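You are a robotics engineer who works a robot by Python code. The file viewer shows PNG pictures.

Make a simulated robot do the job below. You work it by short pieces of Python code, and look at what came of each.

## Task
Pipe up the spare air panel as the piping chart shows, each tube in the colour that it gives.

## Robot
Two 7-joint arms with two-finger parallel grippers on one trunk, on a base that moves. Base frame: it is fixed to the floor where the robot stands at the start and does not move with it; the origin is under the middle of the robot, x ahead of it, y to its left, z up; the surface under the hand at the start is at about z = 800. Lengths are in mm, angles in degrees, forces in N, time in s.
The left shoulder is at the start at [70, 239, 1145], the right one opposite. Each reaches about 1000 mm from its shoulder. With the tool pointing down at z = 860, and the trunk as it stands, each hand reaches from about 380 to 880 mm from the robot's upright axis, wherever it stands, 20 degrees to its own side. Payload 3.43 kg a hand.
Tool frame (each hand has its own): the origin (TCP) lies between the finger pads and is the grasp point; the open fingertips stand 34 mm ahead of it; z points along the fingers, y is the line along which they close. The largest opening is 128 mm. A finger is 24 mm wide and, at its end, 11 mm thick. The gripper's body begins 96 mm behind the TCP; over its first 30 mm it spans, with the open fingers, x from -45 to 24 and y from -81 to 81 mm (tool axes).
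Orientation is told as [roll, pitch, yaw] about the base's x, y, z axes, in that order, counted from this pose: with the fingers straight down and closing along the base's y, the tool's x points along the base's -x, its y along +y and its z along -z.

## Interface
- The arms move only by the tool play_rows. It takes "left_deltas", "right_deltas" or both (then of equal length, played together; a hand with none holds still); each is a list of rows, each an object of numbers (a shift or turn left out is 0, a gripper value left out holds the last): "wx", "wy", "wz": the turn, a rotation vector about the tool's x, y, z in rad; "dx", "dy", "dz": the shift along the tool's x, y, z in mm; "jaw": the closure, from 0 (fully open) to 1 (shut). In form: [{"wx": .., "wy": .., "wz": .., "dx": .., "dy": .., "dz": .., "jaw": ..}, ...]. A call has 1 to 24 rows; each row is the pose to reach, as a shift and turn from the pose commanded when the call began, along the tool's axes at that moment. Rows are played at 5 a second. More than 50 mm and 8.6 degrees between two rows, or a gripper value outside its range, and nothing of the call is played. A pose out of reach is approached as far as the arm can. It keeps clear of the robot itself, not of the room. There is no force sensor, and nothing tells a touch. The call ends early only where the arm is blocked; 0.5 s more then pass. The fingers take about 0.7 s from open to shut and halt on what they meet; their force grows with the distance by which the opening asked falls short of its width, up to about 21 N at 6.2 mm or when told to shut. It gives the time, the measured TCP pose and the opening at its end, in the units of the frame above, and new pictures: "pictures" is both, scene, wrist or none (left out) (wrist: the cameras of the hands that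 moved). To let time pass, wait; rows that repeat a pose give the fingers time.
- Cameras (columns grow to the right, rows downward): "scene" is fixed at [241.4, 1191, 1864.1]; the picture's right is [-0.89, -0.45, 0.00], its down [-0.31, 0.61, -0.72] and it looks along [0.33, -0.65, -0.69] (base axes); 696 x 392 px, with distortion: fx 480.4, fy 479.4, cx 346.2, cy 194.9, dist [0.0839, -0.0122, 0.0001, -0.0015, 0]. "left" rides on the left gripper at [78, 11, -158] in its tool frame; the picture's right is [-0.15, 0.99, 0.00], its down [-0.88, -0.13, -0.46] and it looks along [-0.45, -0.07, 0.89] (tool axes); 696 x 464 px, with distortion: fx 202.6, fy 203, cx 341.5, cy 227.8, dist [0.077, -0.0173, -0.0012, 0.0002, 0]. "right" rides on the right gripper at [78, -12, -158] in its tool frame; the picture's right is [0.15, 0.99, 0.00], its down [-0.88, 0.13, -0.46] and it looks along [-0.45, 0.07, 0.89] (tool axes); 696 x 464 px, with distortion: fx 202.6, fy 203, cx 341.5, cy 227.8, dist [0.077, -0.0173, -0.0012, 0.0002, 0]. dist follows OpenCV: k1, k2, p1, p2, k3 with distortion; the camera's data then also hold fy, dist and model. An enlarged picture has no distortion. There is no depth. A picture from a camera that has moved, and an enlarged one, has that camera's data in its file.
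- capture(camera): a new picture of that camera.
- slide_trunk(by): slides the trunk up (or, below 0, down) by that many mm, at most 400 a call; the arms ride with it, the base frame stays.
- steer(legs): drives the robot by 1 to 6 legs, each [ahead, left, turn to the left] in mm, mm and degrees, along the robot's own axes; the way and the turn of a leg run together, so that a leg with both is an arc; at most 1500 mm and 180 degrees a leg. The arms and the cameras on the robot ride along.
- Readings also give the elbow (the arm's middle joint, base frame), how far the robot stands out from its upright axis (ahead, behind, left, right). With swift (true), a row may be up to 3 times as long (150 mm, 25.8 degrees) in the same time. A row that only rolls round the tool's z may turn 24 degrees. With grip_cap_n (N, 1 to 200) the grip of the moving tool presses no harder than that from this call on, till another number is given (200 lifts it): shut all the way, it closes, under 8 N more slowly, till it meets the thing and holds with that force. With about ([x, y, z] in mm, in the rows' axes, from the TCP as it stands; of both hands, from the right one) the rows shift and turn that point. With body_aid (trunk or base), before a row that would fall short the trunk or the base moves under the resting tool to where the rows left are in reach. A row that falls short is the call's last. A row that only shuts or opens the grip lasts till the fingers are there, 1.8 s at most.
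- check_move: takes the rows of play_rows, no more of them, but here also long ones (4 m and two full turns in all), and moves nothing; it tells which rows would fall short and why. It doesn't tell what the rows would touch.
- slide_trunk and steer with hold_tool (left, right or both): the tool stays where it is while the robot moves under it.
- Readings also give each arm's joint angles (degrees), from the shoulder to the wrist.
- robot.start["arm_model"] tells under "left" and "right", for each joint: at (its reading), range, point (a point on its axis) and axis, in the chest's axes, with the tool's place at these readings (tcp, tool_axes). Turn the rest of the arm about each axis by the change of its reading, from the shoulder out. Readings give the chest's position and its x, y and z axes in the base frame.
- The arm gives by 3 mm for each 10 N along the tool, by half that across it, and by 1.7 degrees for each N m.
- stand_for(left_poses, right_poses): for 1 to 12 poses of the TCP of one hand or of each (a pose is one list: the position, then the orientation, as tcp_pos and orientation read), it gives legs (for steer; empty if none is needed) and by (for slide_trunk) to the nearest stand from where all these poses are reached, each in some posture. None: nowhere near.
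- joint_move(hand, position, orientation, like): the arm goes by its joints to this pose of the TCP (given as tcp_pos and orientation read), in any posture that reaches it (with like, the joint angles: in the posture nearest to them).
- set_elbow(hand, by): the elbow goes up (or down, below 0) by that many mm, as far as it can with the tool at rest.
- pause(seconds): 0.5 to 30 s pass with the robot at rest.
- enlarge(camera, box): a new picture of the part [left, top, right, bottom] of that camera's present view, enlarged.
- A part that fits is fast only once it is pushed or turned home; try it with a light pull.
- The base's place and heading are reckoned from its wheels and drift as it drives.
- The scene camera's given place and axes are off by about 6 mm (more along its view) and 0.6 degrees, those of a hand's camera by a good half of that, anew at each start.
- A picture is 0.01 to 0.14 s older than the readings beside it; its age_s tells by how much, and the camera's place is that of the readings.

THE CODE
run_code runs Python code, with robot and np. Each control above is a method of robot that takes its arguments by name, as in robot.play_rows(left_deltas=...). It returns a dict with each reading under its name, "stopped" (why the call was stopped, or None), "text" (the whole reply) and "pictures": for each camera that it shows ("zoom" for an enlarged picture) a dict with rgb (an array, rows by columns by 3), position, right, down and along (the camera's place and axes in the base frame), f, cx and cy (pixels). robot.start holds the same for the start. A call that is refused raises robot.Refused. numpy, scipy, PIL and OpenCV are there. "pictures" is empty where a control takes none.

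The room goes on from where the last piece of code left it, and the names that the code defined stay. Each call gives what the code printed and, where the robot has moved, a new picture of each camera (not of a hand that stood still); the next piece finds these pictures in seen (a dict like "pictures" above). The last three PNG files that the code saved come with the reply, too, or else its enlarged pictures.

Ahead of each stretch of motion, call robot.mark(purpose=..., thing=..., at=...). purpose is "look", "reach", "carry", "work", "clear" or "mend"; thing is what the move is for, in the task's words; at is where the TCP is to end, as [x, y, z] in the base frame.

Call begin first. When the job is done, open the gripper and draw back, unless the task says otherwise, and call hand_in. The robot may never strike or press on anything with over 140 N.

Request:
begin()

```text
The code runs in /workdir/runs/start0.
t: 0.0
left_tcp_pos: [536.7, 157.1, 1040.6]
left_orientation: [-0.1, 0.1, 0.0]
left_finger_gap: 128.2
left_joint angles: [86.3, 33.5, -62.8, 112.1, 96.8, -114.3, 79.3]
left_elbow: [442.1, 451.6, 1136.0]
right_tcp_pos: [462.5, -243.5, 1044.2]
right_orientation: [0.0, 0.0, 0.0]
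right_finger_gap: 127.9
right_joint angles: [84.2, 47.3, -57.1, 126.5, -75.5, 115.1, -98.7]
right_elbow: [377.8, -538.2, 1131.1]
trunk travel left (down, up): [-625.0, 315.0]
robot x, y, heading: [-2.2, -1.7, -0.1]
stands out: [583.0, 299.0, 532.0, 619.0]
chest position: [4.5, 0.1, 1144.9]
chest axes: [[1.0, 0.0, -0.0041], [0.0, 1.0, 0.0004], [0.0041, -0.0004, 1.0]]
at 0 s; pictures: scene, right, left
```

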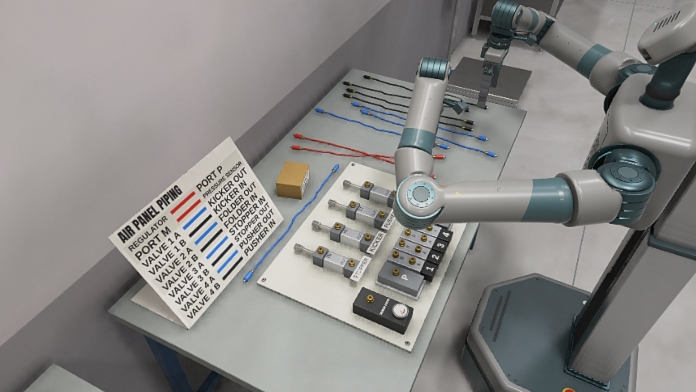

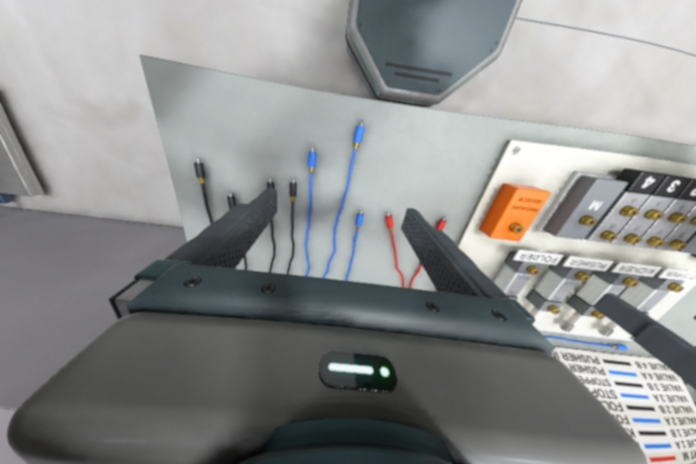

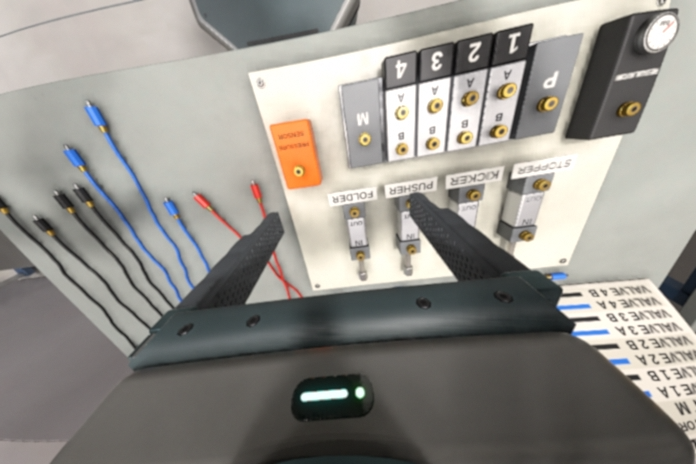

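```python
import os
print(os.getcwd())
print(robot.start.keys())
for k,v in robot.start['pictures'].items():
    print(k,{a:b for a,b in v.items() if a!='rgb'})
print(robot.start['arm_model'])
r=robot.enlarge(camera='scene',box=[100,130,300,335])
r=robot.enlarge(camera='scene',box=[255,150,465,360])
r=robot.enlarge(camera='scene',box=[280,60,520,220])
```

```text
/workdir/runs/start0
dict_keys(['stopped', 'text', 't', 'left_tcp_pos', 'left_orientation', 'left_finger_gap', 'left_joint angles', 'left_elbow', 'right_tcp_pos', 'right_orientation', 'right_finger_gap', 'right_joint angles', 'right_elbow', 'trunk travel left (down, up)', 'robot x, y, heading', 'stands out', 'chest position', 'chest axes', 'pictures', 'arm_model'])
scene {'position': array([ 241.4, 1191. , 1864.1]), 'right': array([-0.8909, -0.4543,  0.    ]), 'down': array([-0.313 ,  0.6139, -0.7247]), 'along': array([ 0.3292, -0.6456, -0.6891]), 'f': 480.4, 'cx': 346.2, 'cy': 194.9, 'fy': 479.4, 'dist': array([ 0.0839, -0.0122,  0.0001, -0.0015,  0.    ]), 'model': 'radial', 'age_s': 0.081}
right {'position': array([ 385.4, -256.1, 1201.9]), 'right': array([-0.1453,  0.9894,  0.0015]), 'down': array([0.8804, 0.1287, 0.4566]), 'along': array([ 0.4515,  0.0677, -0.8897]), 'f': 202.6, 'cx': 341.5, 'cy': 227.8, 'fy': 203.0, 'dist': array([ 0.077 , -0.0173, -0.0012,  0.0002,  0.    ]), 'model': 'radial', 'age_s': 0.034}
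left {'position': array([ 459.7,  169.1, 1198.3]), 'right': array([ 1.473e-01,  9.891e-01, -6.000e-04]), 'down': array([ 0.8803, -0.1308,  0.4561]), 'along': array([ 0.4511, -0.0677, -0.89  ]), 'f': 202.6, 'cx': 341.5, 'cy': 227.8, 'fy': 203.0, 'dist': array([ 0.077 , -0.0173, -0.0012,  0.0002,  0.    ]), 'model': 'radial', 'age_s': 0.029}
{'left': {'at': [86.3, 33.52, -62.76, 112.11, 96.81, -114.34, 79.29], 'range': [[-66.0, 170.0], [-23.0, 147.0], [-147.0, 147.0], [2.0, 144.0], [-164.0, 164.0], [-115.0, 115.0], [-172.0, 172.0]], 'point': [[65.3, 163.7, 0.6], [65.3, 239.9, 0.5], [172.3, 310.9, -6.0], [438.7, 452.2, -7.2], [488.2, 363.5, 41.2], [526.3, 158.8, 136.2], [526.6, 158.7, 81.2]], 'axis': [[0.0, -1.0, 0.0004], [0.0605, 0.0004, 0.9982], [-0.8322, -0.5522, 0.0507], [0.1985, -0.382, -0.9026], [-0.1664, 0.8944, -0.4151], [-0.9826, -0.1857, -0.0061], [-0.0066, 0.002, 1.0]], 'slides': [False, False, False, False, False, False, False], 'tcp': [527.8, 158.3, -99.8], 'tool_axes': [[-1.0, 0.0001, -0.0066], [0.0001, 1.0, -0.002], [0.0066, -0.002, -1.0]]}, 'right': {'at': [84.24, 47.34, -57.1, 126.53, -75.46, 115.13, -98.73], 'range': [[-66.0, 170.0], [-23.0, 147.0], [-147.0, 147.0], [2.0, 144.0], [-164.0, 164.0], [-115.0, 115.0], [-172.0, 172.0]], 'point': [[65.3, -162.8, 0.7], [65.3, -239.0, 0.7], [152.0, -333.5, -7.6], [376.0, -535.5, -11.4], [421.2, -447.3, 42.0], [451.9, -242.4, 139.4], [452.3, -242.4, 84.4]], 'axis': [[0.0, -1.0, 0.0004], [-0.0963, -0.0004, -0.9954], [0.6745, -0.7354, -0.0649], [-0.3168, -0.3678, 0.8743], [0.1343, 0.8951, 0.4252], [-0.9884, 0.1517, -0.0071], [0.0071, -0.0005, -1.0]], 'slides': [False, False, False, False, False, False, False], 'tcp': [453.6, -242.5, -96.6], 'tool_axes': [[-1.0, 0.0, -0.0071], [0.0, 1.0, -0.0005], [0.0071, -0.0005, -1.0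]]}}
at 0 s; pictures: 002_zoom.png, 003_zoom.png, 004_zoom.png
```

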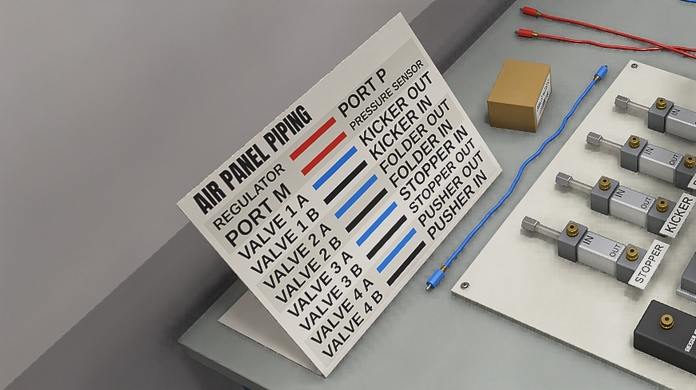

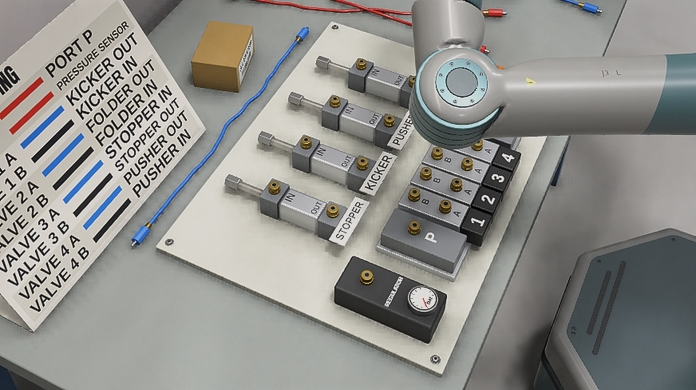

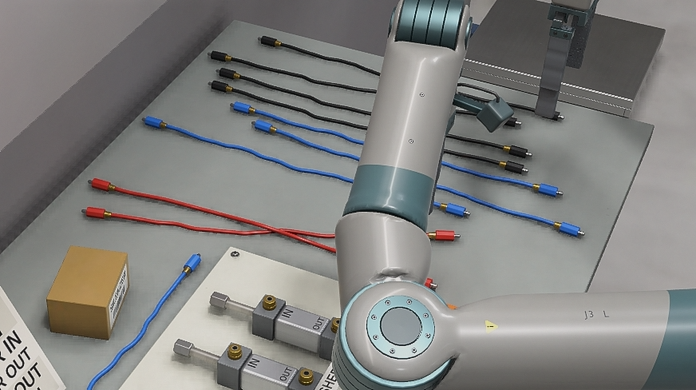

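```python
r=robot.enlarge(camera='scene',box=[160,150,280,330])
r=robot.enlarge(camera='scene',box=[285,105,345,160])
r=robot.enlarge(camera='left',box=[260,0,696,290])
```

```text
at 0 s; pictures: 005_zoom.png, 006_zoom.png, 007_zoom.png
```

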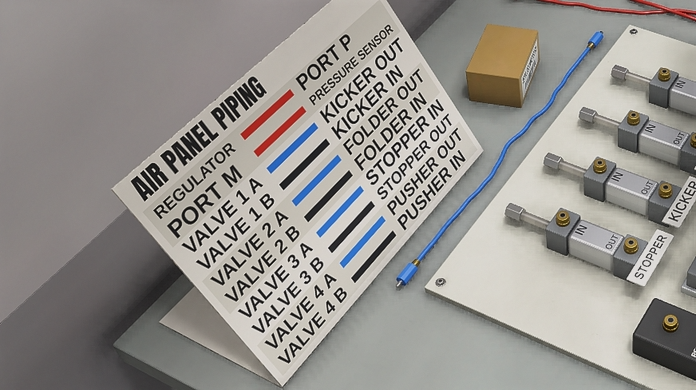

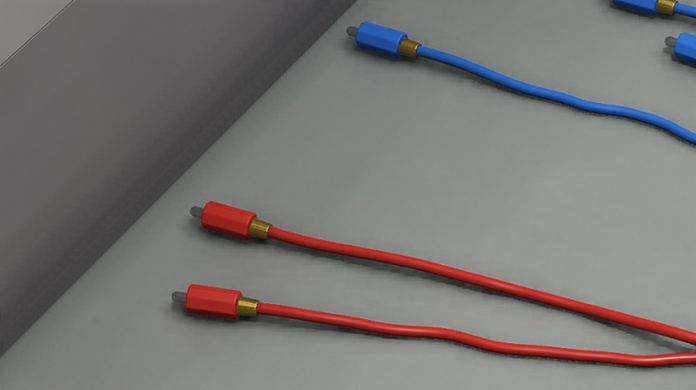

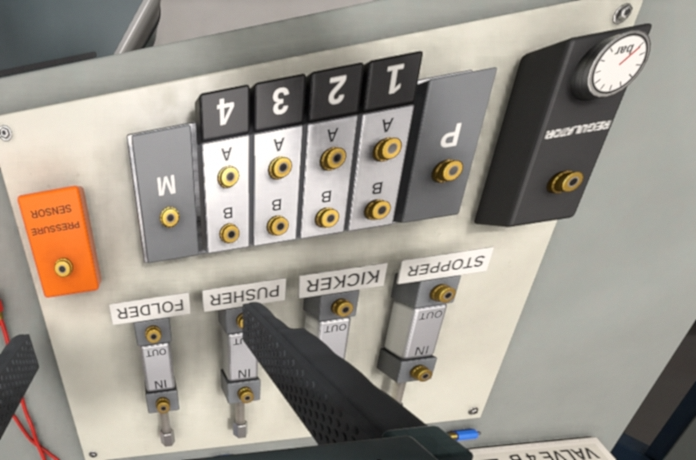

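```python
r=robot.enlarge(camera='right',box=[180,100,460,290])
r=robot.enlarge(camera='left',box=[40,80,300,260])
r=robot.enlarge(camera='scene',box=[235,155,345,290])
```

```text
at 0 s; pictures: 008_zoom.png, 009_zoom.png, 010_zoom.png
```

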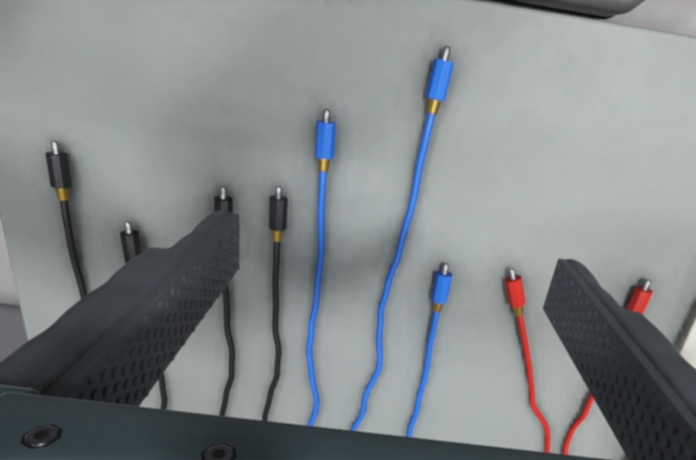

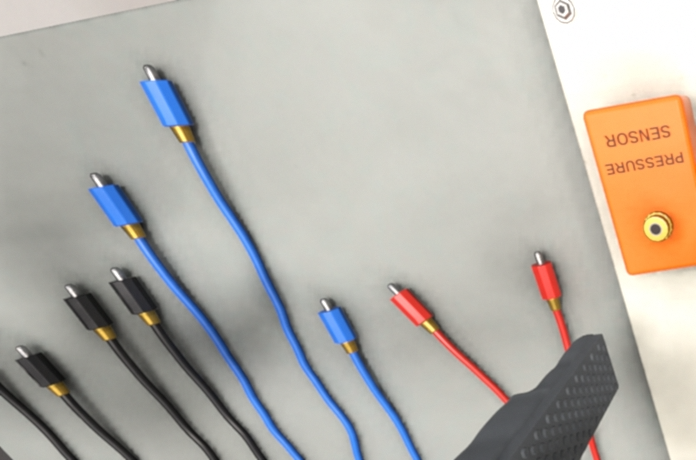

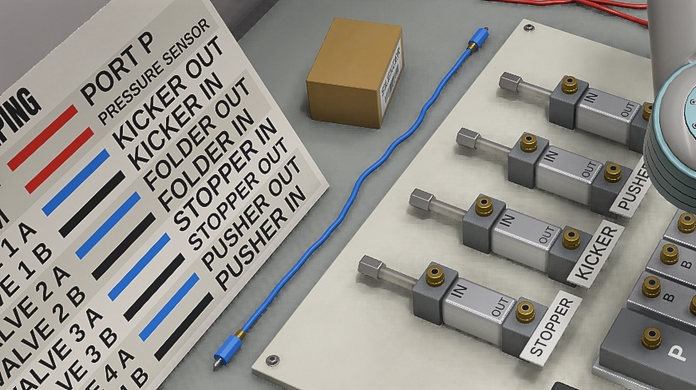

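```python
import cv2, json, pickle
from PIL import Image
from scipy.spatial.transform import Rotation as Rot
from scipy.optimize import least_squares
np.set_printoptions(precision=2,suppress=True,linewidth=160)
def camR(c): 
    M=np.array([c['right'],c['down'],c['along']],float)
    u,s,vt=np.linalg.svd(M); return u@vt
def K_(c): return np.array([[c['f'],0,c['cx']],[0,c.get('fy',c['f']),c['cy']],[0,0,1.]])
def D_(c): return np.array(c['dist'],float) if c.get('dist') is not None else np.zeros(5)
def proj(c,P):
    P=np.atleast_2d(np.array(P,float)); q=(P-c['position'])@camR(c).T
    x=q[:,0]/q[:,2]; y=q[:,1]/q[:,2]; k1,k2,p1,p2,k3=D_(c); r2=x*x+y*y
    g=1+k1*r2+k2*r2*r2+k3*r2**3
    xd=x*g+2*p1*x*y+p2*(r2+2*x*x); yd=y*g+p1*(r2+2*y*y)+2*p2*x*y
    return np.stack([xd*c['f']+c['cx'],yd*c.get('fy',c['f'])+c['cy']],1)
def ray(c,uv):
    p=cv2.undistortPointsIter(np.array(uv,float).reshape(-1,1,2),K_(c),D_(c),None,None,(3,100,1e-9)).reshape(-1,2)
    d=np.c_[p,np.ones(len(p))]@camR(c); d/=np.linalg.norm(d,axis=1)[:,None]
    return d[0] if len(d)==1 else d
def onz(c,uv,z):
    d=ray(c,uv); return c['position']+d*(z-c['position'][2])/d[2]
def tri(obs):
    A=np.zeros((3,3));b=np.zeros(3)
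    for c,uv in obs:
        d=ray(c,uv);M=np.eye(3)-np.outer(d,d);A+=M;b+=M@c['position']
    P=np.linalg.solve(A,b)
    return P,[round(float(np.linalg.norm(np.cross(P-c['position'],ray(c,uv)))),1) for c,uv in obs]
def topview(c,x0,x1,y0,y1,z,s=1.0):
    xs=np.arange(x1,x0,-1/s); ys=np.arange(y1,y0,-1/s)
    X,Y=np.meshgrid(xs,ys,indexing='ij')
    uv=proj(c,np.c_[X.ravel(),Y.ravel(),np.full(X.size,z)]).reshape(*X.shape,2).astype(np.float32)
    im=cv2.remap(np.ascontiguousarray(c['rgb']),uv[...,0],uv[...,1],cv2.INTER_CUBIC)
    for x in range(int(np.ceil(x0/100))*100,int(x1),100):
        r=int((x1-x)*s); cv2.line(im,(0,r),(8,r),(255,255,0),1); cv2.putText(im,str(x),(10,r+4),0,.4,(255,255,0),1)
    for y in range(int(np.ceil(y0/100))*100,int(y1),100):
        r=int((y1-y)*s); cv2.line(im,(r,0),(r,8),(255,255,0),1); cv2.putText(im,str(y),(r-12,20),0,.4,(255,255,0),1)
    return im
def save(im,n): Image.fromarray(im).save(n)
S0=robot.start['pictures']
save(topview(S0['scene'],300,1050,-550,700,805,1.0),'top.png')
Z={}
Z['s_panel']=robot.enlarge(camera='scene',box=[300,215,440,320])['pictures']['zoom']
print({a:b for a,b in Z['s_panel'].items() if a!='rgb'})
save(Z['s_panel']['rgb'],'a.png')
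# chart rectification
Z['chart']=robot.enlarge(camera='scene',box=[100,130,300,335])['pictures']['zoom']
H=cv2.getPerspectiveTransform(np.float32([[178,204],[401,12],[502,171],[328,376]]),np.float32([[0,0],[800,0],[800,600],[0,600]]))
save(cv2.warpPerspective(Z['chart']['rgb'],H,(800,600),flags=cv2.INTER_CUBIC),'b.png')
```

```text
{'position': array([ 241.4, 1191. , 1864.1]), 'right': array([-0.89, -0.45,  0.  ]), 'down': array([-0.31,  0.61, -0.72]), 'along': array([ 0.33, -0.65, -0.69]), 'f': 1789.5, 'cx': 259.5, 'cy': -75.0, 'age_s': 0.081}
at 0 s; pictures: top.png, a.png, b.png
```

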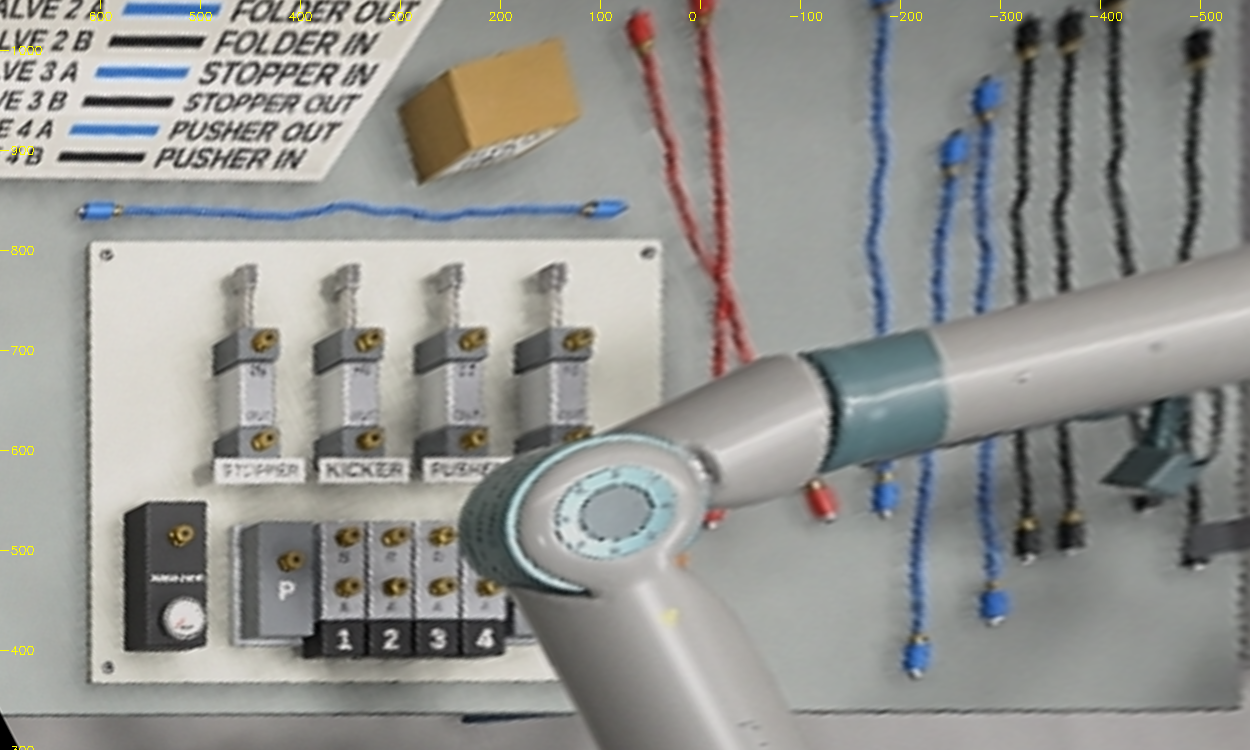

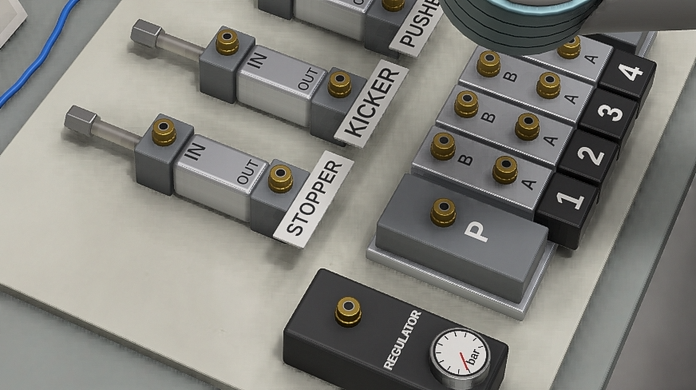

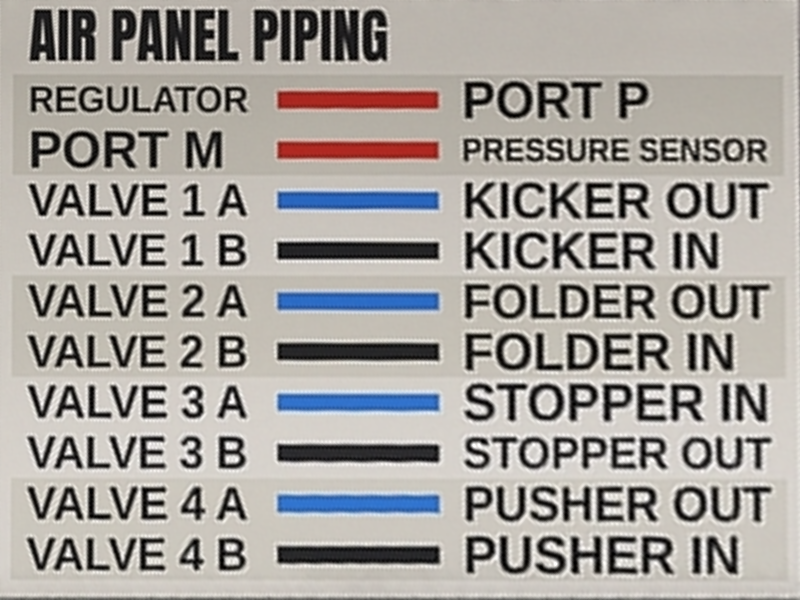

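```python
def zoom(cam,box):
    return robot.enlarge(camera=cam,box=[int(b) for b in box])['pictures']['zoom']
Z['l1']=zoom('left',[345,70,525,190])
Z['l2']=zoom('left',[490,60,670,260])
Z['l3']=zoom('left',[280,150,500,280])
```

```text
at 0 s; pictures: 013_zoom.png, 014_zoom.png, 015_zoom.png
```

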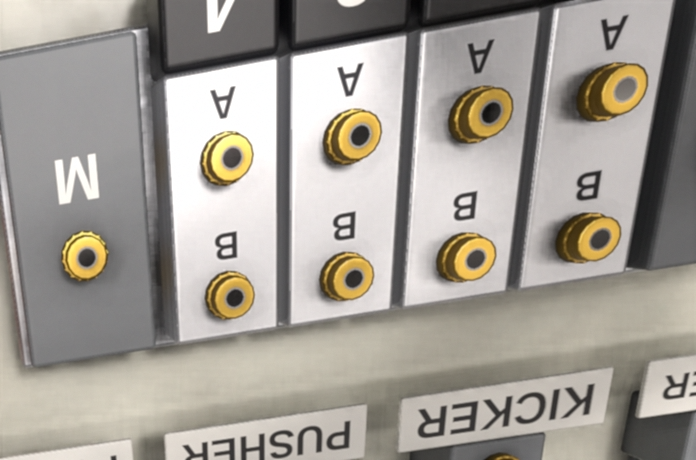

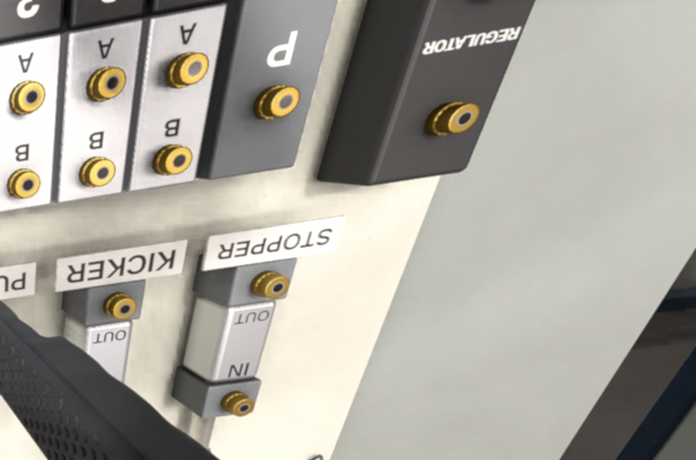

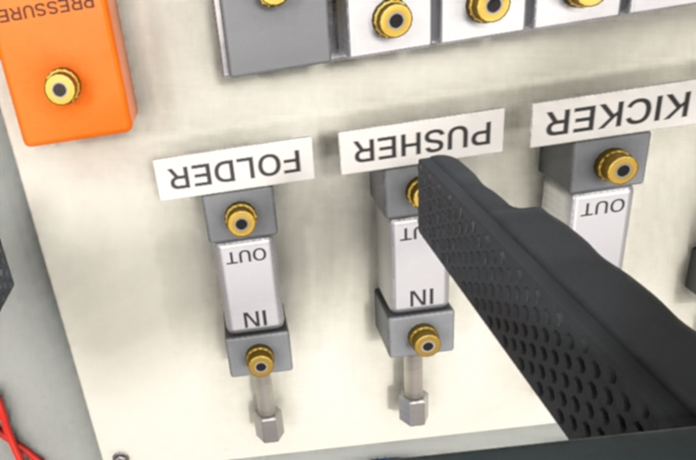

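```python
Z['s2']=zoom('scene',[335,165,425,245])
Z['r1']=zoom('right',[490,170,696,330])
Z['s3']=zoom('scene',[310,65,410,125])
```

```text
at 0 s; pictures: 016_zoom.png, 017_zoom.png, 018_zoom.png
```

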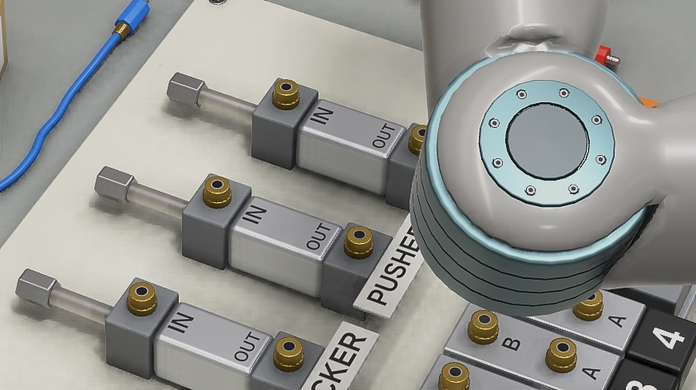

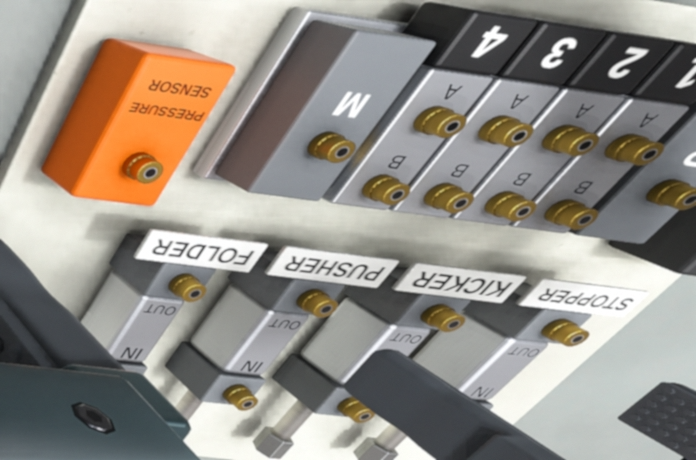

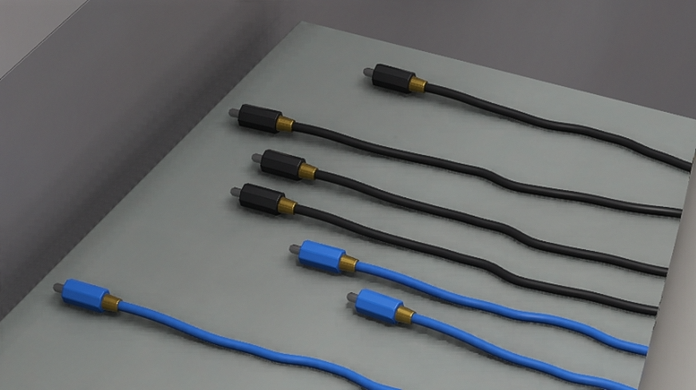

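```python
Z['r2']=zoom('right',[180,100,460,290]); Z['l4']=zoom('left',[40,80,300,260]); Z['s4']=zoom('scene',[280,60,520,220])
O={
'M':[('l1',87,257.5),('r1',343,152)],
'4A':[('l1',231.5,157),('r1',453,126)],
'3A':[('l1',359.5,134),('r1',519,135),('s_panel',569,42),('s2',590,299)],
'2A':[('l1',491,112),('r1',587,144),('s_panel',527,120)],
'1A':[('l1',625,90),('r1',652,153),('s_panel',505,163.5)],
'4B':[('l1',235,297.5),('r1',397,195.5)],
'3B':[('l1',353,277.5),('r1',461,203),('s_panel',488.5,58.5),('s2',484.5,320.5)],
'2B':[('l1',475.5,258),('r1',524,212),('s_panel',466,98)],
'1B':[('l1',601,238),('r1',587,220),('s_panel',442.5,139.5)],
'P':[('l2',285,101),('s_panel',443,207)],
'REG':[('l2',464,117.5),('s_panel',348,306)],
'PS':[('l3',59,90),('r1',148,172)],
'FO':[('l3',241,223.5),('r1',196,293)],
'FI':[('l3',260,366.5),('s2',285.5,87)],
'UO':[('r1',328,309),('s2',358.5,235.5)],
'UI':[('l3',427.5,346),('r1',249,403),('s2',217,185)],
'KO':[('l3',622,169),('r1',455,324),('s_panel',339.5,79),('s2',289,347)],
'KI':[('r1',367,416),('s_panel',226.5,36.5),('s2',141.5,291)],
'SO':[('l2',277,287.5),('r1',580,338),('s_panel',281,173)],
'SI':[('l2',244,407),('s_panel',163,126)],
}
O['3A']=O['3A'][:2]; 
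for k,o in O.items():
    print(k,*tri([(Z[n],(u,v)) for n,u,v in o]))
# near plug tips
NP={'b1':[('r2',447,47),('l4',147,66),('s4',585,235)],
'b2':[('r2',327,110),('l4',93,174),('s4',563,193)],
'k1':[('r2',279,187),('l4',113,268),('s4',529,170)],
'k2':[('r2',223,187),('l4',68,285),('s4',533,155)],
'k3':[('r2',128,223),('l4',19,347),('s4',522,125)],
'b3':[('r2',444,263),('l4',324,298),('s4',470,213)],
'r1':[('r2',511,269),('l4',390,285),('s4',461,237)],
'r2':[('r2',647,279),('l4',538,252)],
'k4':[('r2',54,142),('s4',565,118)]}
for k,o in NP.items():
    print(k,*tri([(Z[n],(u,v)) for n,u,v in o]))
```

```text
M [486.76 201.15 861.08] [1.5, 1.5]
4A [460.89 257.02 860.24] [1.3, 1.3]
3A [460.51 303.55 859.2 ] [1.1, 1.1]
2A [457.59 347.38 861.43] [4.2, 0.8, 4.8]
1A [457.31 392.82 861.76] [4.6, 0.8, 5.1]
4B [510.18 257.55 860.54] [1.2, 1.2]
3B [504.69 301.94 860.54] [6.0, 3.1, 4.1, 5.0]
2B [506.2  347.43 861.79] [4.2, 1.6, 5.7]
1B [505.8  392.74 862.7 ] [4.4, 1.4, 5.4]
P [481.36 448.68 862.8 ] [4.9, 4.9]
REG [505.52 553.93 864.86] [5.1, 5.1]
PS [517.99  88.98 860.39] [1.6, 1.6]
FO [602.68 171.11 862.47] [2.0, 2.0]
FI [692.23 172.4  865.12] [6.3, 6.3]
UO [596.18 271.63 861.25] [4.0, 4.0]
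UI [693.28 271.72 863.57] [6.1, 1.5, 7.1]
KO [596.21 372.18 862.32] [6.7, 3.2, 4.7, 5.1]
KI [689.29 371.68 861.65] [5.1, 2.5, 2.6]
SO [596.85 472.5  863.91] [5.9, 1.3, 6.5]
SI [690.71 473.07 866.29] [5.8, 5.8]
b1 [ 376.2  -222.36  798.66] [3.1, 5.5, 7.3]
b2 [ 430.45 -302.65  800.91] [2.7, 5.1, 7.2]
k1 [ 492.7  -334.85  802.31] [2.8, 5.2, 7.9]
k2 [ 499.36 -379.3   800.9 ] [3.0, 5.7, 8.6]
k3 [ 539.99 -456.35  800.45] [3.9, 6.2, 10.1]
b3 [ 538.72 -192.04  801.33] [2.1, 4.8, 6.9]
r1 [ 534.82 -134.37  801.88] [2.9, 6.3, 9.2]
r2 [531.41 -14.69 803.05] [1.8, 1.8]
k4 [ 480.52 -507.84  797.57] [6.4, 6.4]
at 0 s; pictures: 019_zoom.png, 020_zoom.png, 021_zoom.png
```

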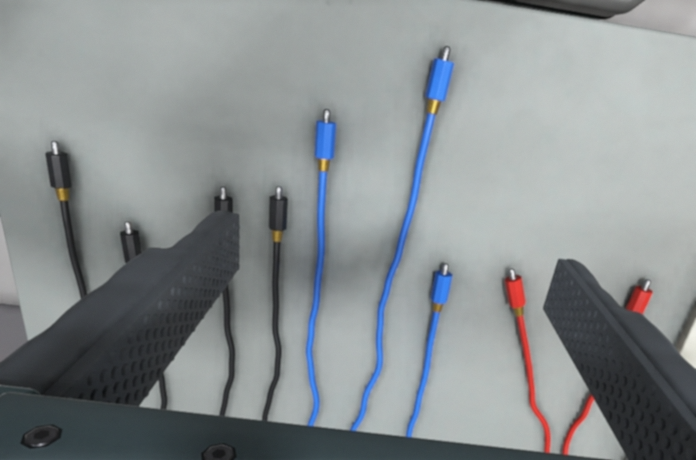

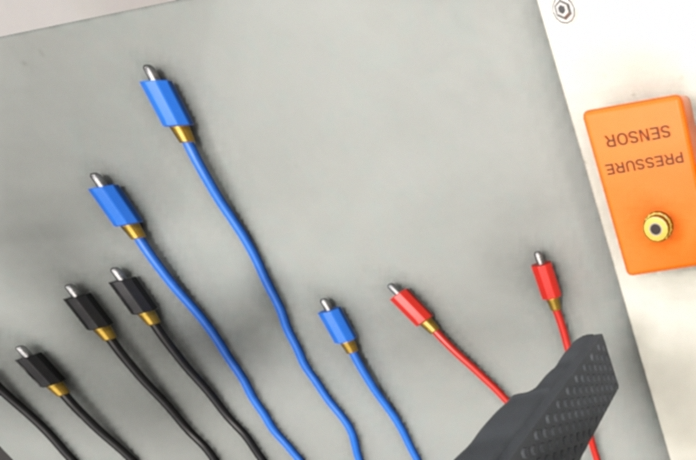

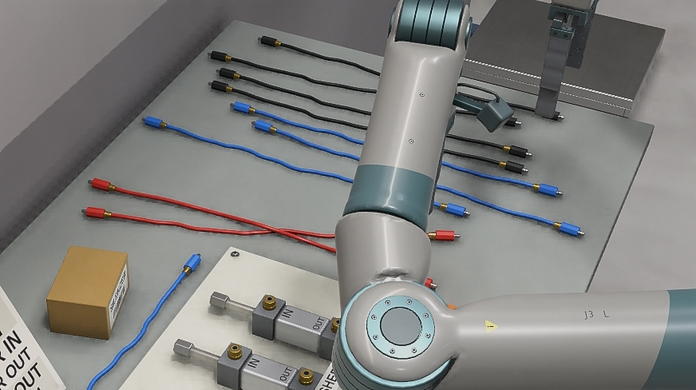

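```python
import time
AM=robot.start['arm_model']
R0=np.diag([-1.,1,-1])
def o2R(o): return Rot.from_euler('xyz',o,degrees=True).as_matrix()@R0
def R2o(R): return Rot.from_matrix(R@R0).as_euler('xyz',degrees=True)
def orth(M):
    u,s,vt=np.linalg.svd(np.array(M,float)); return u@vt
ST=dict(robot.start)
def upd(r):
    for k,v in r.items():
        if k not in('pictures','text'): ST[k]=v
    return r
def pose(h): return np.array(ST[h+'_tcp_pos'],float),o2R(ST[h+'_orientation'])
for h in('left','right'):
    p,R=pose(h); c=S0[h]
    print(h,R.T@(c['position']-p),'\n',np.round(camR(c)@R,4).tolist())
np.set_printoptions(precision=4); print(Z['l1']['right'],Z['l1']['position'],Z['l1']['f'],Z['l1']['cx'],Z['l1']['cy']); np.set_printoptions(precision=2)
P0={k:tri([(Z[n],(u,v)) for n,u,v in o])[0] for k,o in O.items()}
t=time.time()
def zoom_at(cam,c,P,w=116):
    uv=proj(c,P)[0]; H,W=c['rgb'].shape[:2]; h=w*H/W
    l=np.clip(uv[0]-w/2,0,W-w); t_=np.clip(uv[1]-h/2,0,H-h)
    return zoom(cam,[l,t_,l+w,t_+h])
z=zoom_at('left',S0['left'],P0['4A']); print(time.time()-t,z['f'],z['rgb'].shape)
z2=zoom_at('right',S0['right'],[445,-302,802],w=80); print(z2['f'])
z3=zoom_at('scene',S0['scene'],[790,-15,802],w=80); print(z3['f'])
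```

```text
left [  77.28   11.72 -157.59] 
 [[-0.1473, 0.9891, -0.0014], [-0.8795, -0.1316, -0.4574], [-0.4526, -0.0661, 0.8893]]
right [  77.1  -12.6 -157.7] 
 [[0.1454, 0.9894, -0.0015], [-0.8803, 0.1286, -0.4566], [-0.4515, 0.0677, 0.8897]]
[ 0.1473  0.9891 -0.0006] [ 459.7  169.1 1198.3] 805.0 -5.9 601.6
1.210895299911499 1255.6 (460, 696, 3)
1784.3
4065.5
at 0 s; pictures: 022_zoom.png, 023_zoom.png, 024_zoom.png
```

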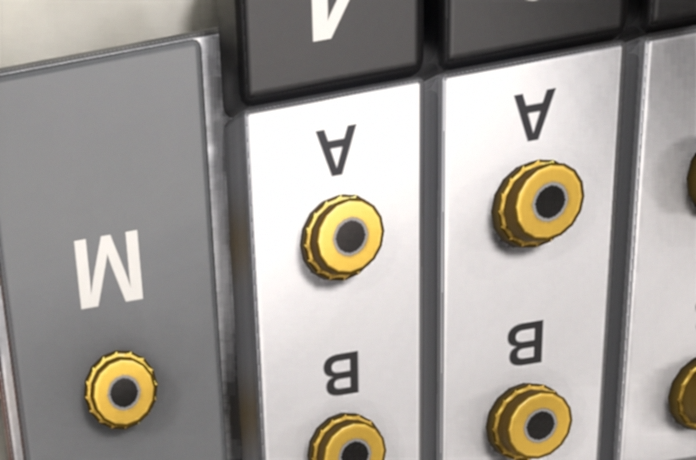

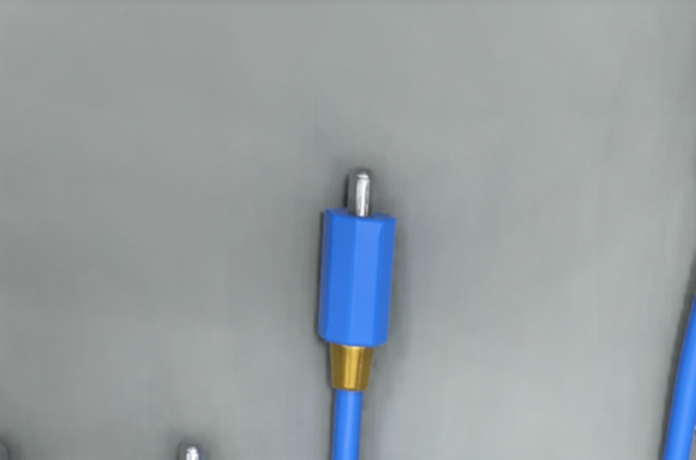

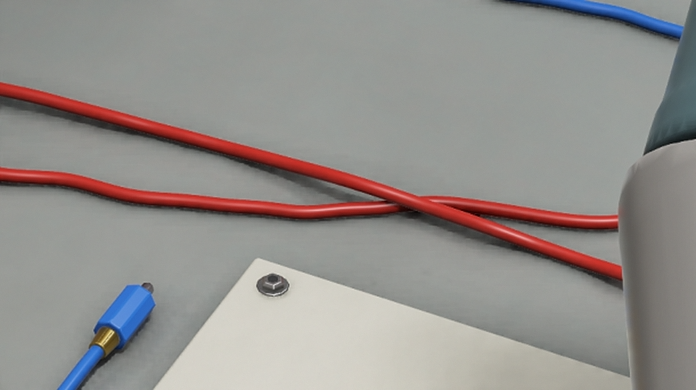

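```python
def patch(c,P,half=16,s=6,ax=None):
    n=int(2*half*s); g=(np.arange(n)-(n-1)/2)/s
    A,B=np.meshgrid(g,g,indexing='ij')
    e1,e2=(np.array([-1.,0,0]),np.array([0,-1.,0])) if ax is None else ax
    W=np.array(P)+A[...,None]*e1+B[...,None]*e2
    uv=proj(c,W.reshape(-1,3)).reshape(n,n,2).astype(np.float32)
    return cv2.remap(np.ascontiguousarray(c['rgb']),uv[...,0],uv[...,1],cv2.INTER_CUBIC),W
def bore(c,P,half=18,s=6):
    im,W=patch(c,P,half,s); f=cv2.GaussianBlur(im.astype(np.float32),(0,0),1.0)
    yel=((f[...,0]+f[...,1])/2-f[...,2])/(f.sum(2)/3+25)
    n=im.shape[0]
    k=int(8*s); g=np.arange(-k,k+1)/s; rr=np.hypot(*np.meshgrid(g,g))
    inn=(rr<4.0).astype(np.float32); out=((rr>5.3)&(rr<7.3)).astype(np.float32)
    yc=np.clip(yel,0,0.5)
    sc=cv2.filter2D(yc,-1,out/out.sum()-inn/inn.sum(),borderType=cv2.BORDER_CONSTANT)
    i,j=np.unravel_index(np.argmax(sc),sc.shape); best=sc[i,j]
    cx,cy=float(j),float(i); rad=0;err=9
    Y=(f[...,0]+f[...,1])/2-f[...,2]
    for it in range(2):
        th=np.linspace(0,2*np.pi,48,endpoint=False); r=np.arange(2.5*s,7.0*s,0.25)
        pr=cv2.remap(Y,(cx+np.outer(np.cos(th),r)).astype(np.float32),(cy+np.outer(np.sin(th),r)).astype(np.float32),cv2.INTER_LINEAR)
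        pts=[]
        for a,p in zip(th,pr):
            lo=p[:12].mean(); hi=p[-40:].max()
            if hi-lo<15: continue
            m=np.argmax(p>(lo+hi)/2); pts.append([cx+np.cos(a)*r[m],cy+np.sin(a)*r[m]])
        if len(pts)<24: return None,im,0,9,best
        pts=np.array(pts)
        q=least_squares(lambda x:np.hypot(*(pts-x[:2]).T)-x[2],[cx,cy,4.7*s],loss='soft_l1',f_scale=1.0)
        cx,cy,rad=q.x; err=np.sqrt(np.mean(q.fun**2))/s
    Pc=np.array(P,float)+np.array([-(cy-(n-1)/2)/s,-(cx-(n-1)/2)/s,0])
    im=im.copy(); cv2.circle(im,(int(cx*16),int(cy*16)),int(rad*16),(0,255,255),1,cv2.LINE_AA,4)
    return Pc,im,rad/s,err,best
def mosaic(ims,cols,size=None):
    if size: ims=[cv2.resize(i,size,interpolation=cv2.INTER_AREA) for i in ims]
    h=max(i.shape[0] for i in ims);w=max(i.shape[1] for i in ims); rows=(len(ims)+cols-1)//cols
    M=np.zeros((rows*h,cols*w,3),np.uint8)
    for n,i in enumerate(ims): M[n//cols*h:n//cols*h+i.shape[0],n%cols*w:n%cols*w+i.shape[1]]=i
    return M
OBS=[]  # (cam, view id, position, camR, port, direction in camera frame, sigma)
def inview(c,P,m=12):
    q=camR(c)@(np.array(P)-c['position'])
    if q[2]<20 or np.hypot(q[0],q[1])/q[2]>1.9: return False
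    u,v=proj(c,P)[0]; H,W=c['rgb'].shape[:2]; return m<u<W-m and m<v<H-m
def seeports(cam,c,names,PP,vid,keep=True,half=18):
    zs=[];ims=[];out={}
    for k in names:
        P=PP[k]
        if not inview(c,P): continue
        z=None
        for zz in zs:
            if inview(zz,P,m=zz['f']*14/np.linalg.norm(P-c['position'])): z=zz;break
        if z is None: z=zoom_at(cam,c,P,w=130); zs.append(z)
        Pc,im,rad,err,sc=bore(z,P,half)
        ok=Pc is not None and err<0.3 and 3.9<rad<5.6 and sc>0.15
        im=cv2.resize(im,(110,110),interpolation=cv2.INTER_AREA)
        cv2.putText(im,k+(' %.1f'%rad if ok else ' X'),(2,12),0,.45,(255,0,0),1); ims.append(im)
        if ok:
            out[k]=Pc; d=camR(c)@(Pc-c['position']); d/=np.linalg.norm(d)
            if keep: OBS.append(dict(cam=cam,vid=vid,pos=np.array(c['position']),R=camR(c),k=k,d=d))
    return out,ims
allims=[]
for cam in('left','right','scene'):
    PP={k:(tri([(Z[n],(u,v)) for n,u,v in o if n[0]==cam[0]]+[(Z[n],(u,v)) for n,u,v in o if n[0]==cam[0]][:0])[0] if 0 else None) for k,o in O.items()}
    PP={}
    for k,o in O.items():
        oo=[x for x in o if x[0][0]==cam[0]]
        if oo: PP[k]=onz(Z[oo[0][0]],oo[0][1:],861)
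    if cam=='scene':
        PP['3A']=onz(Z['s_panel'],(548,80),861); PP['4A']=onz(Z['s_panel'],(569,42),861)
        PP['2A']=onz(Z['s_panel'],(527,120),861)
    out,ims=seeports(cam,S0[cam],list(PP),PP,cam+'0'); allims+=ims
    print(cam,{k:v[:2].round(1).tolist() for k,v in out.items()})
save(mosaic(allims,9),'m.png')
```

```text
left {'M': [488.2, 200.8], '4A': [462.4, 256.7], '3A': [462.1, 302.8], '2A': [461.8, 348.8], '1A': [461.5, 395.0], '4B': [511.3, 257.1], '3B': [511.1, 303.1], '2B': [510.9, 349.3], '1B': [510.6, 395.5], 'P': [486.7, 451.8], 'REG': [511.7, 560.4], 'PS': [519.4, 88.9], 'FO': [605.8, 170.9], 'FI': [703.0, 171.5], 'UI': [702.8, 273.9], 'KO': [605.0, 375.8], 'SO': [604.6, 478.8], 'SI': [702.3, 479.7]}
right {'M': [485.4, 200.7], '4A': [459.8, 255.9], '3A': [459.5, 301.5], '2A': [459.3, 346.9], '4B': [508.3, 256.6], '3B': [508.0, 302.1], '2B': [507.8, 347.5], '1B': [507.5, 392.9], 'PS': [516.3, 90.0], 'FO': [601.9, 171.8], 'UO': [601.2, 272.7], 'UI': [697.7, 274.1], 'KO': [600.6, 373.9], 'KI': [696.9, 375.1], 'SO': [600.0, 475.1]}
scene {'2A': [452.0, 346.4], '1A': [451.8, 391.4], '3B': [500.2, 301.6], '2B': [500.0, 346.6], '1B': [499.8, 391.5], 'P': [476.6, 446.4], 'REG': [501.3, 551.3], 'FI': [687.5, 172.8], 'UO': [592.1, 272.4], 'UI': [687.2, 272.6], 'KO': [592.0, 371.8], 'KI': [686.9, 372.3], 'SO': [591.7, 471.7], 'SI': [686.6, 472.2], '3A': [452.2, 301.4]}
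at 0 s; pictures: m.png
```

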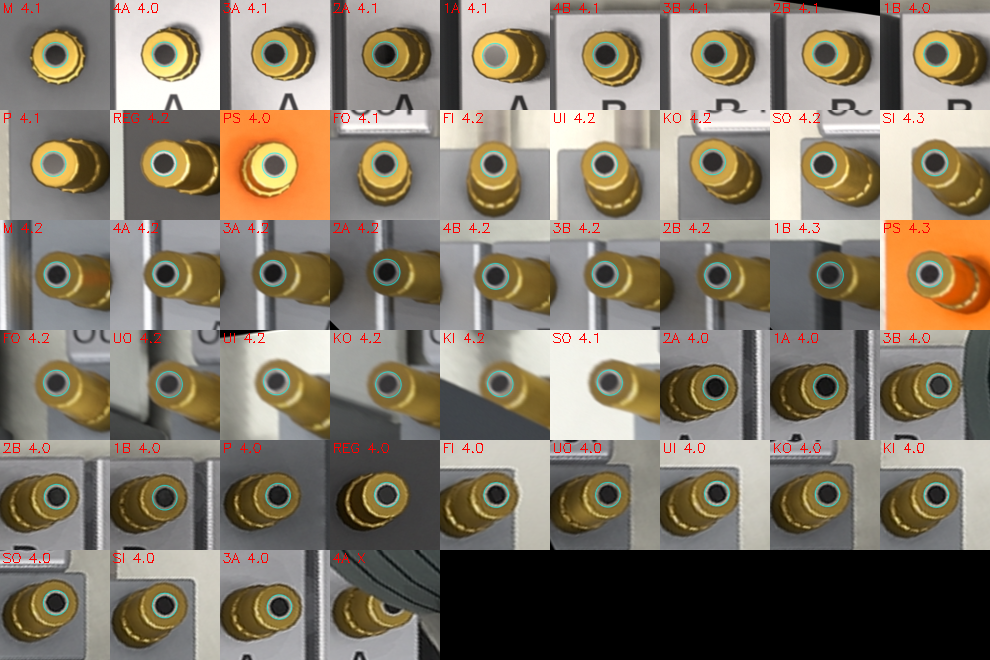

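```python
MODEL={'1A':(0,0),'2A':(0,-45),'3A':(0,-90),'4A':(0,-135),'1B':(48,0),'2B':(48,-45),'3B':(48,-90),'4B':(48,-135),
'P':(25,55),'REG':(50,160),'M':(25,-190),'PS':(55,-300),'SO':(140,80),'KO':(140,-20),'UO':(140,-120),'FO':(140,-220),'SI':(235,80),'KI':(235,-20),'UI':(235,-120),'FI':(235,-220)}
NAMES=list(MODEL); CAMS=['left','right','scene']
def rv(v): return Rot.from_rotvec(v).as_matrix()
def BA(verbose=True,sv=0.4,sa=0.08):
    vids=sorted({o['vid'] for o in OBS if o['cam']!='scene'}); vi={v:i for i,v in enumerate(vids)}
    ki=np.array([NAMES.index(o['k']) for o in OBS]); ci=np.array([CAMS.index(o['cam']) for o in OBS]); wi=np.array([vi.get(o['vid'],len(vids)) for o in OBS])
    pos=np.array([o['pos'] for o in OBS]); Rs=np.array([o['R'] for o in OBS]); ds=np.array([o['d'] for o in OBS])
    M0=np.array([list(MODEL[k])+[0] for k in NAMES],float)
    sig=np.where(ci==2,0.00012,0.0005)
    psig=np.array([[.15,.15,.15] if k not in('PS','REG','P','M') else [1.5,1.5,.5] for k in NAMES])
    def unpack(x): return x[:6],x[6:66].reshape(20,3),x[66:84].reshape(3,6),np.vstack([x[84:].reshape(-1,6),np.zeros(6)])
    def ports(x):
        b,dp,cm,vw=unpack(x); return (M0+dp)@rv(np.radians(b[3:])).T+b[:3]
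    def f(x):
        b,dp,cm,vw=unpack(x); P=ports(x)[ki]
        q=np.einsum('nij,nj->ni',Rs,P-pos)-cm[ci,:3]-vw[wi,:3]
        q=Rot.from_rotvec(-np.radians(cm[ci,3:]+vw[wi,3:])).apply(q); q/=np.linalg.norm(q,axis=1)[:,None]
        r=(q-ds)/sig[:,None]
        return np.r_[r.ravel(),(dp/psig).ravel(),(cm/np.array([[2.5]*3+[.3]*3]*2+[[5,5,8,.5,.5,.5]])).ravel(),(vw[:-1]/np.array([sv]*3+[sa]*3)).ravel(),b[3:5]/0.1]
    x0=np.r_[457,392,865,0,0,0,np.zeros(78+6*len(vids))]
    s=least_squares(f,x0,loss='soft_l1',f_scale=2.0); b,dp,cm,vw=unpack(s.x)
    C=np.linalg.inv(s.jac.T@s.jac); sd=np.sqrt(np.diag(C))
    global PORT,CM,VW
    PORT=dict(zip(NAMES,ports(s.x))); CM={c:cm[i] for i,c in enumerate(CAMS)}; VW={v:vw[i] for v,i in vi.items()}
    if verbose:
        print('panel',b,'sd',sd[:6],'rms',np.sqrt(np.mean(s.fun[:3*len(OBS)]**2)))
        for i,c in enumerate(CAMS): print(c,cm[i],'sd',sd[66+6*i:72+6*i])
        print({k:dp[NAMES.index(k)].round(2).tolist() for k in('PS','REG','P','M')})
    return s
def cal(cam,c,extra=None):
    e=CM[cam]+(0 if extra is None else extra); R=camR(c); c2=dict(c)
    c2['position']=np.array(c['position'])+R.T@e[:3]; R2=rv(-np.radians(e[3:]))@R
    c2['right'],c2['down'],c2['along']=R2; return c2
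s=BA()
print({k:v.round(1).tolist() for k,v in PORT.items()})
cn={'l':'left','r':'right','s':'scene'}
for k,o in NP.items(): print(k,*tri([(cal(cn[n[0]],Z[n]),(u,v)) for n,u,v in o]))
CH0=np.array(robot.start['chest position']); CHR=orth(np.array(robot.start['chest axes']).T)
def fk(h,q,ch=None,full=False):
    m=AM[h]; R=np.eye(3); t=np.zeros(3); pts=[];axs=[]
    for i in range(7):
        a=np.array(m['axis'][i]);a/=np.linalg.norm(a);p=np.array(m['point'][i])
        pts.append(R@p+t); axs.append(R@a)
        Ri=rv(a*np.radians(q[i]-m['at'][i])); t=t+R@(p-Ri@p); R=R@Ri
    ch=np.array(ST['chest position']) if ch is None else ch
    P=CHR@(R@np.array(m['tcp'])+t)+ch; RR=CHR@R@orth(np.array(m['tool_axes']).T)
    if full: return P,RR,np.array(pts)@CHR.T+ch,np.array(axs)@CHR.T
    return P,RR
for h in('left','right'): print(fk(h,ST[h+'_joint angles'],full=True)[2],fk(h,ST[h+'_joint angles'])[0],R2o(fk(h,ST[h+'_joint angles'])[1]))
```

```text
panel [458.43 387.59 865.46   0.03  -0.05   0.37] sd [2.19 1.91 1.92 0.09 0.09 0.16] rms 0.10006162416601667
left [-0.86 -2.4   0.82  0.13 -0.28 -0.14] sd [1.81 1.97 1.84 0.14 0.14 0.16]
right [ 0.84  1.6  -0.56  0.12  0.04  0.01] sd [1.83 2.08 1.9  0.14 0.14 0.16]
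scene [-1.83 -3.45  1.16  0.17 -0.12 -0.1 ] sd [3.51 2.89 2.19 0.1  0.13 0.14]
{'PS': [-0.01, -0.02, -0.05], 'REG': [-0.01, 0.04, -0.01], 'P': [-0.04, 0.08, -0.09], 'M': [-0.0, 0.01, -0.06]}
{'1A': [458.4, 387.6, 865.4], '2A': [458.7, 342.6, 865.4], '3A': [459.0, 297.6, 865.4], '4A': [459.3, 252.6, 865.4], '1B': [506.4, 387.9, 865.5], '2B': [506.7, 342.9, 865.5], '3B': [507.0, 297.9, 865.5], '4B': [507.3, 252.9, 865.4], 'P': [483.0, 442.8, 865.4], 'REG': [507.4, 548.0, 865.6], 'M': [484.7, 197.8, 865.3], 'PS': [515.4, 87.9, 865.3], 'SO': [597.9, 468.5, 865.7], 'KO': [598.6, 368.5, 865.6], 'UO': [599.2, 268.5, 865.5], 'FO': [599.8, 168.5, 865.5], 'SI': [692.9, 469.1, 865.7], 'KI': [693.5, 369.1, 865.7], 'UI': [694.2, 269.1, 865.6], 'FI': [694.9, 169.1, 865.6]}
b1 [ 378.34 -220.3   807.15] [0.7, 0.9, 1.3]
b2 [ 431.92 -299.56  809.51] [0.2, 0.7, 0.9]
k1 [ 493.56 -331.93  810.09] [0.3, 1.1, 1.2]
k2 [ 500.14 -375.73  808.96] [0.4, 1.1, 1.4]
k3 [ 540.54 -452.41  808.13] [1.1, 1.2, 2.2]
b3 [ 539.36 -191.3   807.43] [0.3, 1.3, 1.3]
r1 [ 535.47 -134.14  807.74] [0.7, 1.3, 2.0]
r2 [528.91 -15.3  806.99] [0.3, 0.3]
k4 [ 483.24 -500.88  809.39] [1.3, 1.3]
[[  69.8   163.8  1145.3 ]
 [  69.8   240.   1145.23]
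 [ 176.8   310.97 1138.32]
 [ 443.25  452.16 1136.06]
 [ 492.94  363.41 1184.15]
 [ 531.43  158.61 1278.79]
 [ 531.5   158.53 1223.78]] [ 531.92  158.18 1042.78] [-0.1  -0.13 -0.  ]
[[  69.8  -162.7  1145.27]
 [  69.8  -238.9  1145.24]
 [ 156.53 -333.34 1136.48]
 [ 380.65 -535.18 1131.51]
 [ 426.09 -447.   1184.74]
 [ 457.23 -242.16 1282.11]
 [ 457.39 -242.1  1227.11]] [ 457.92 -242.01 1046.11] [ 0.03 -0.16 -0.03]
at 0 s; pictures: none, as the robot has not moved
```

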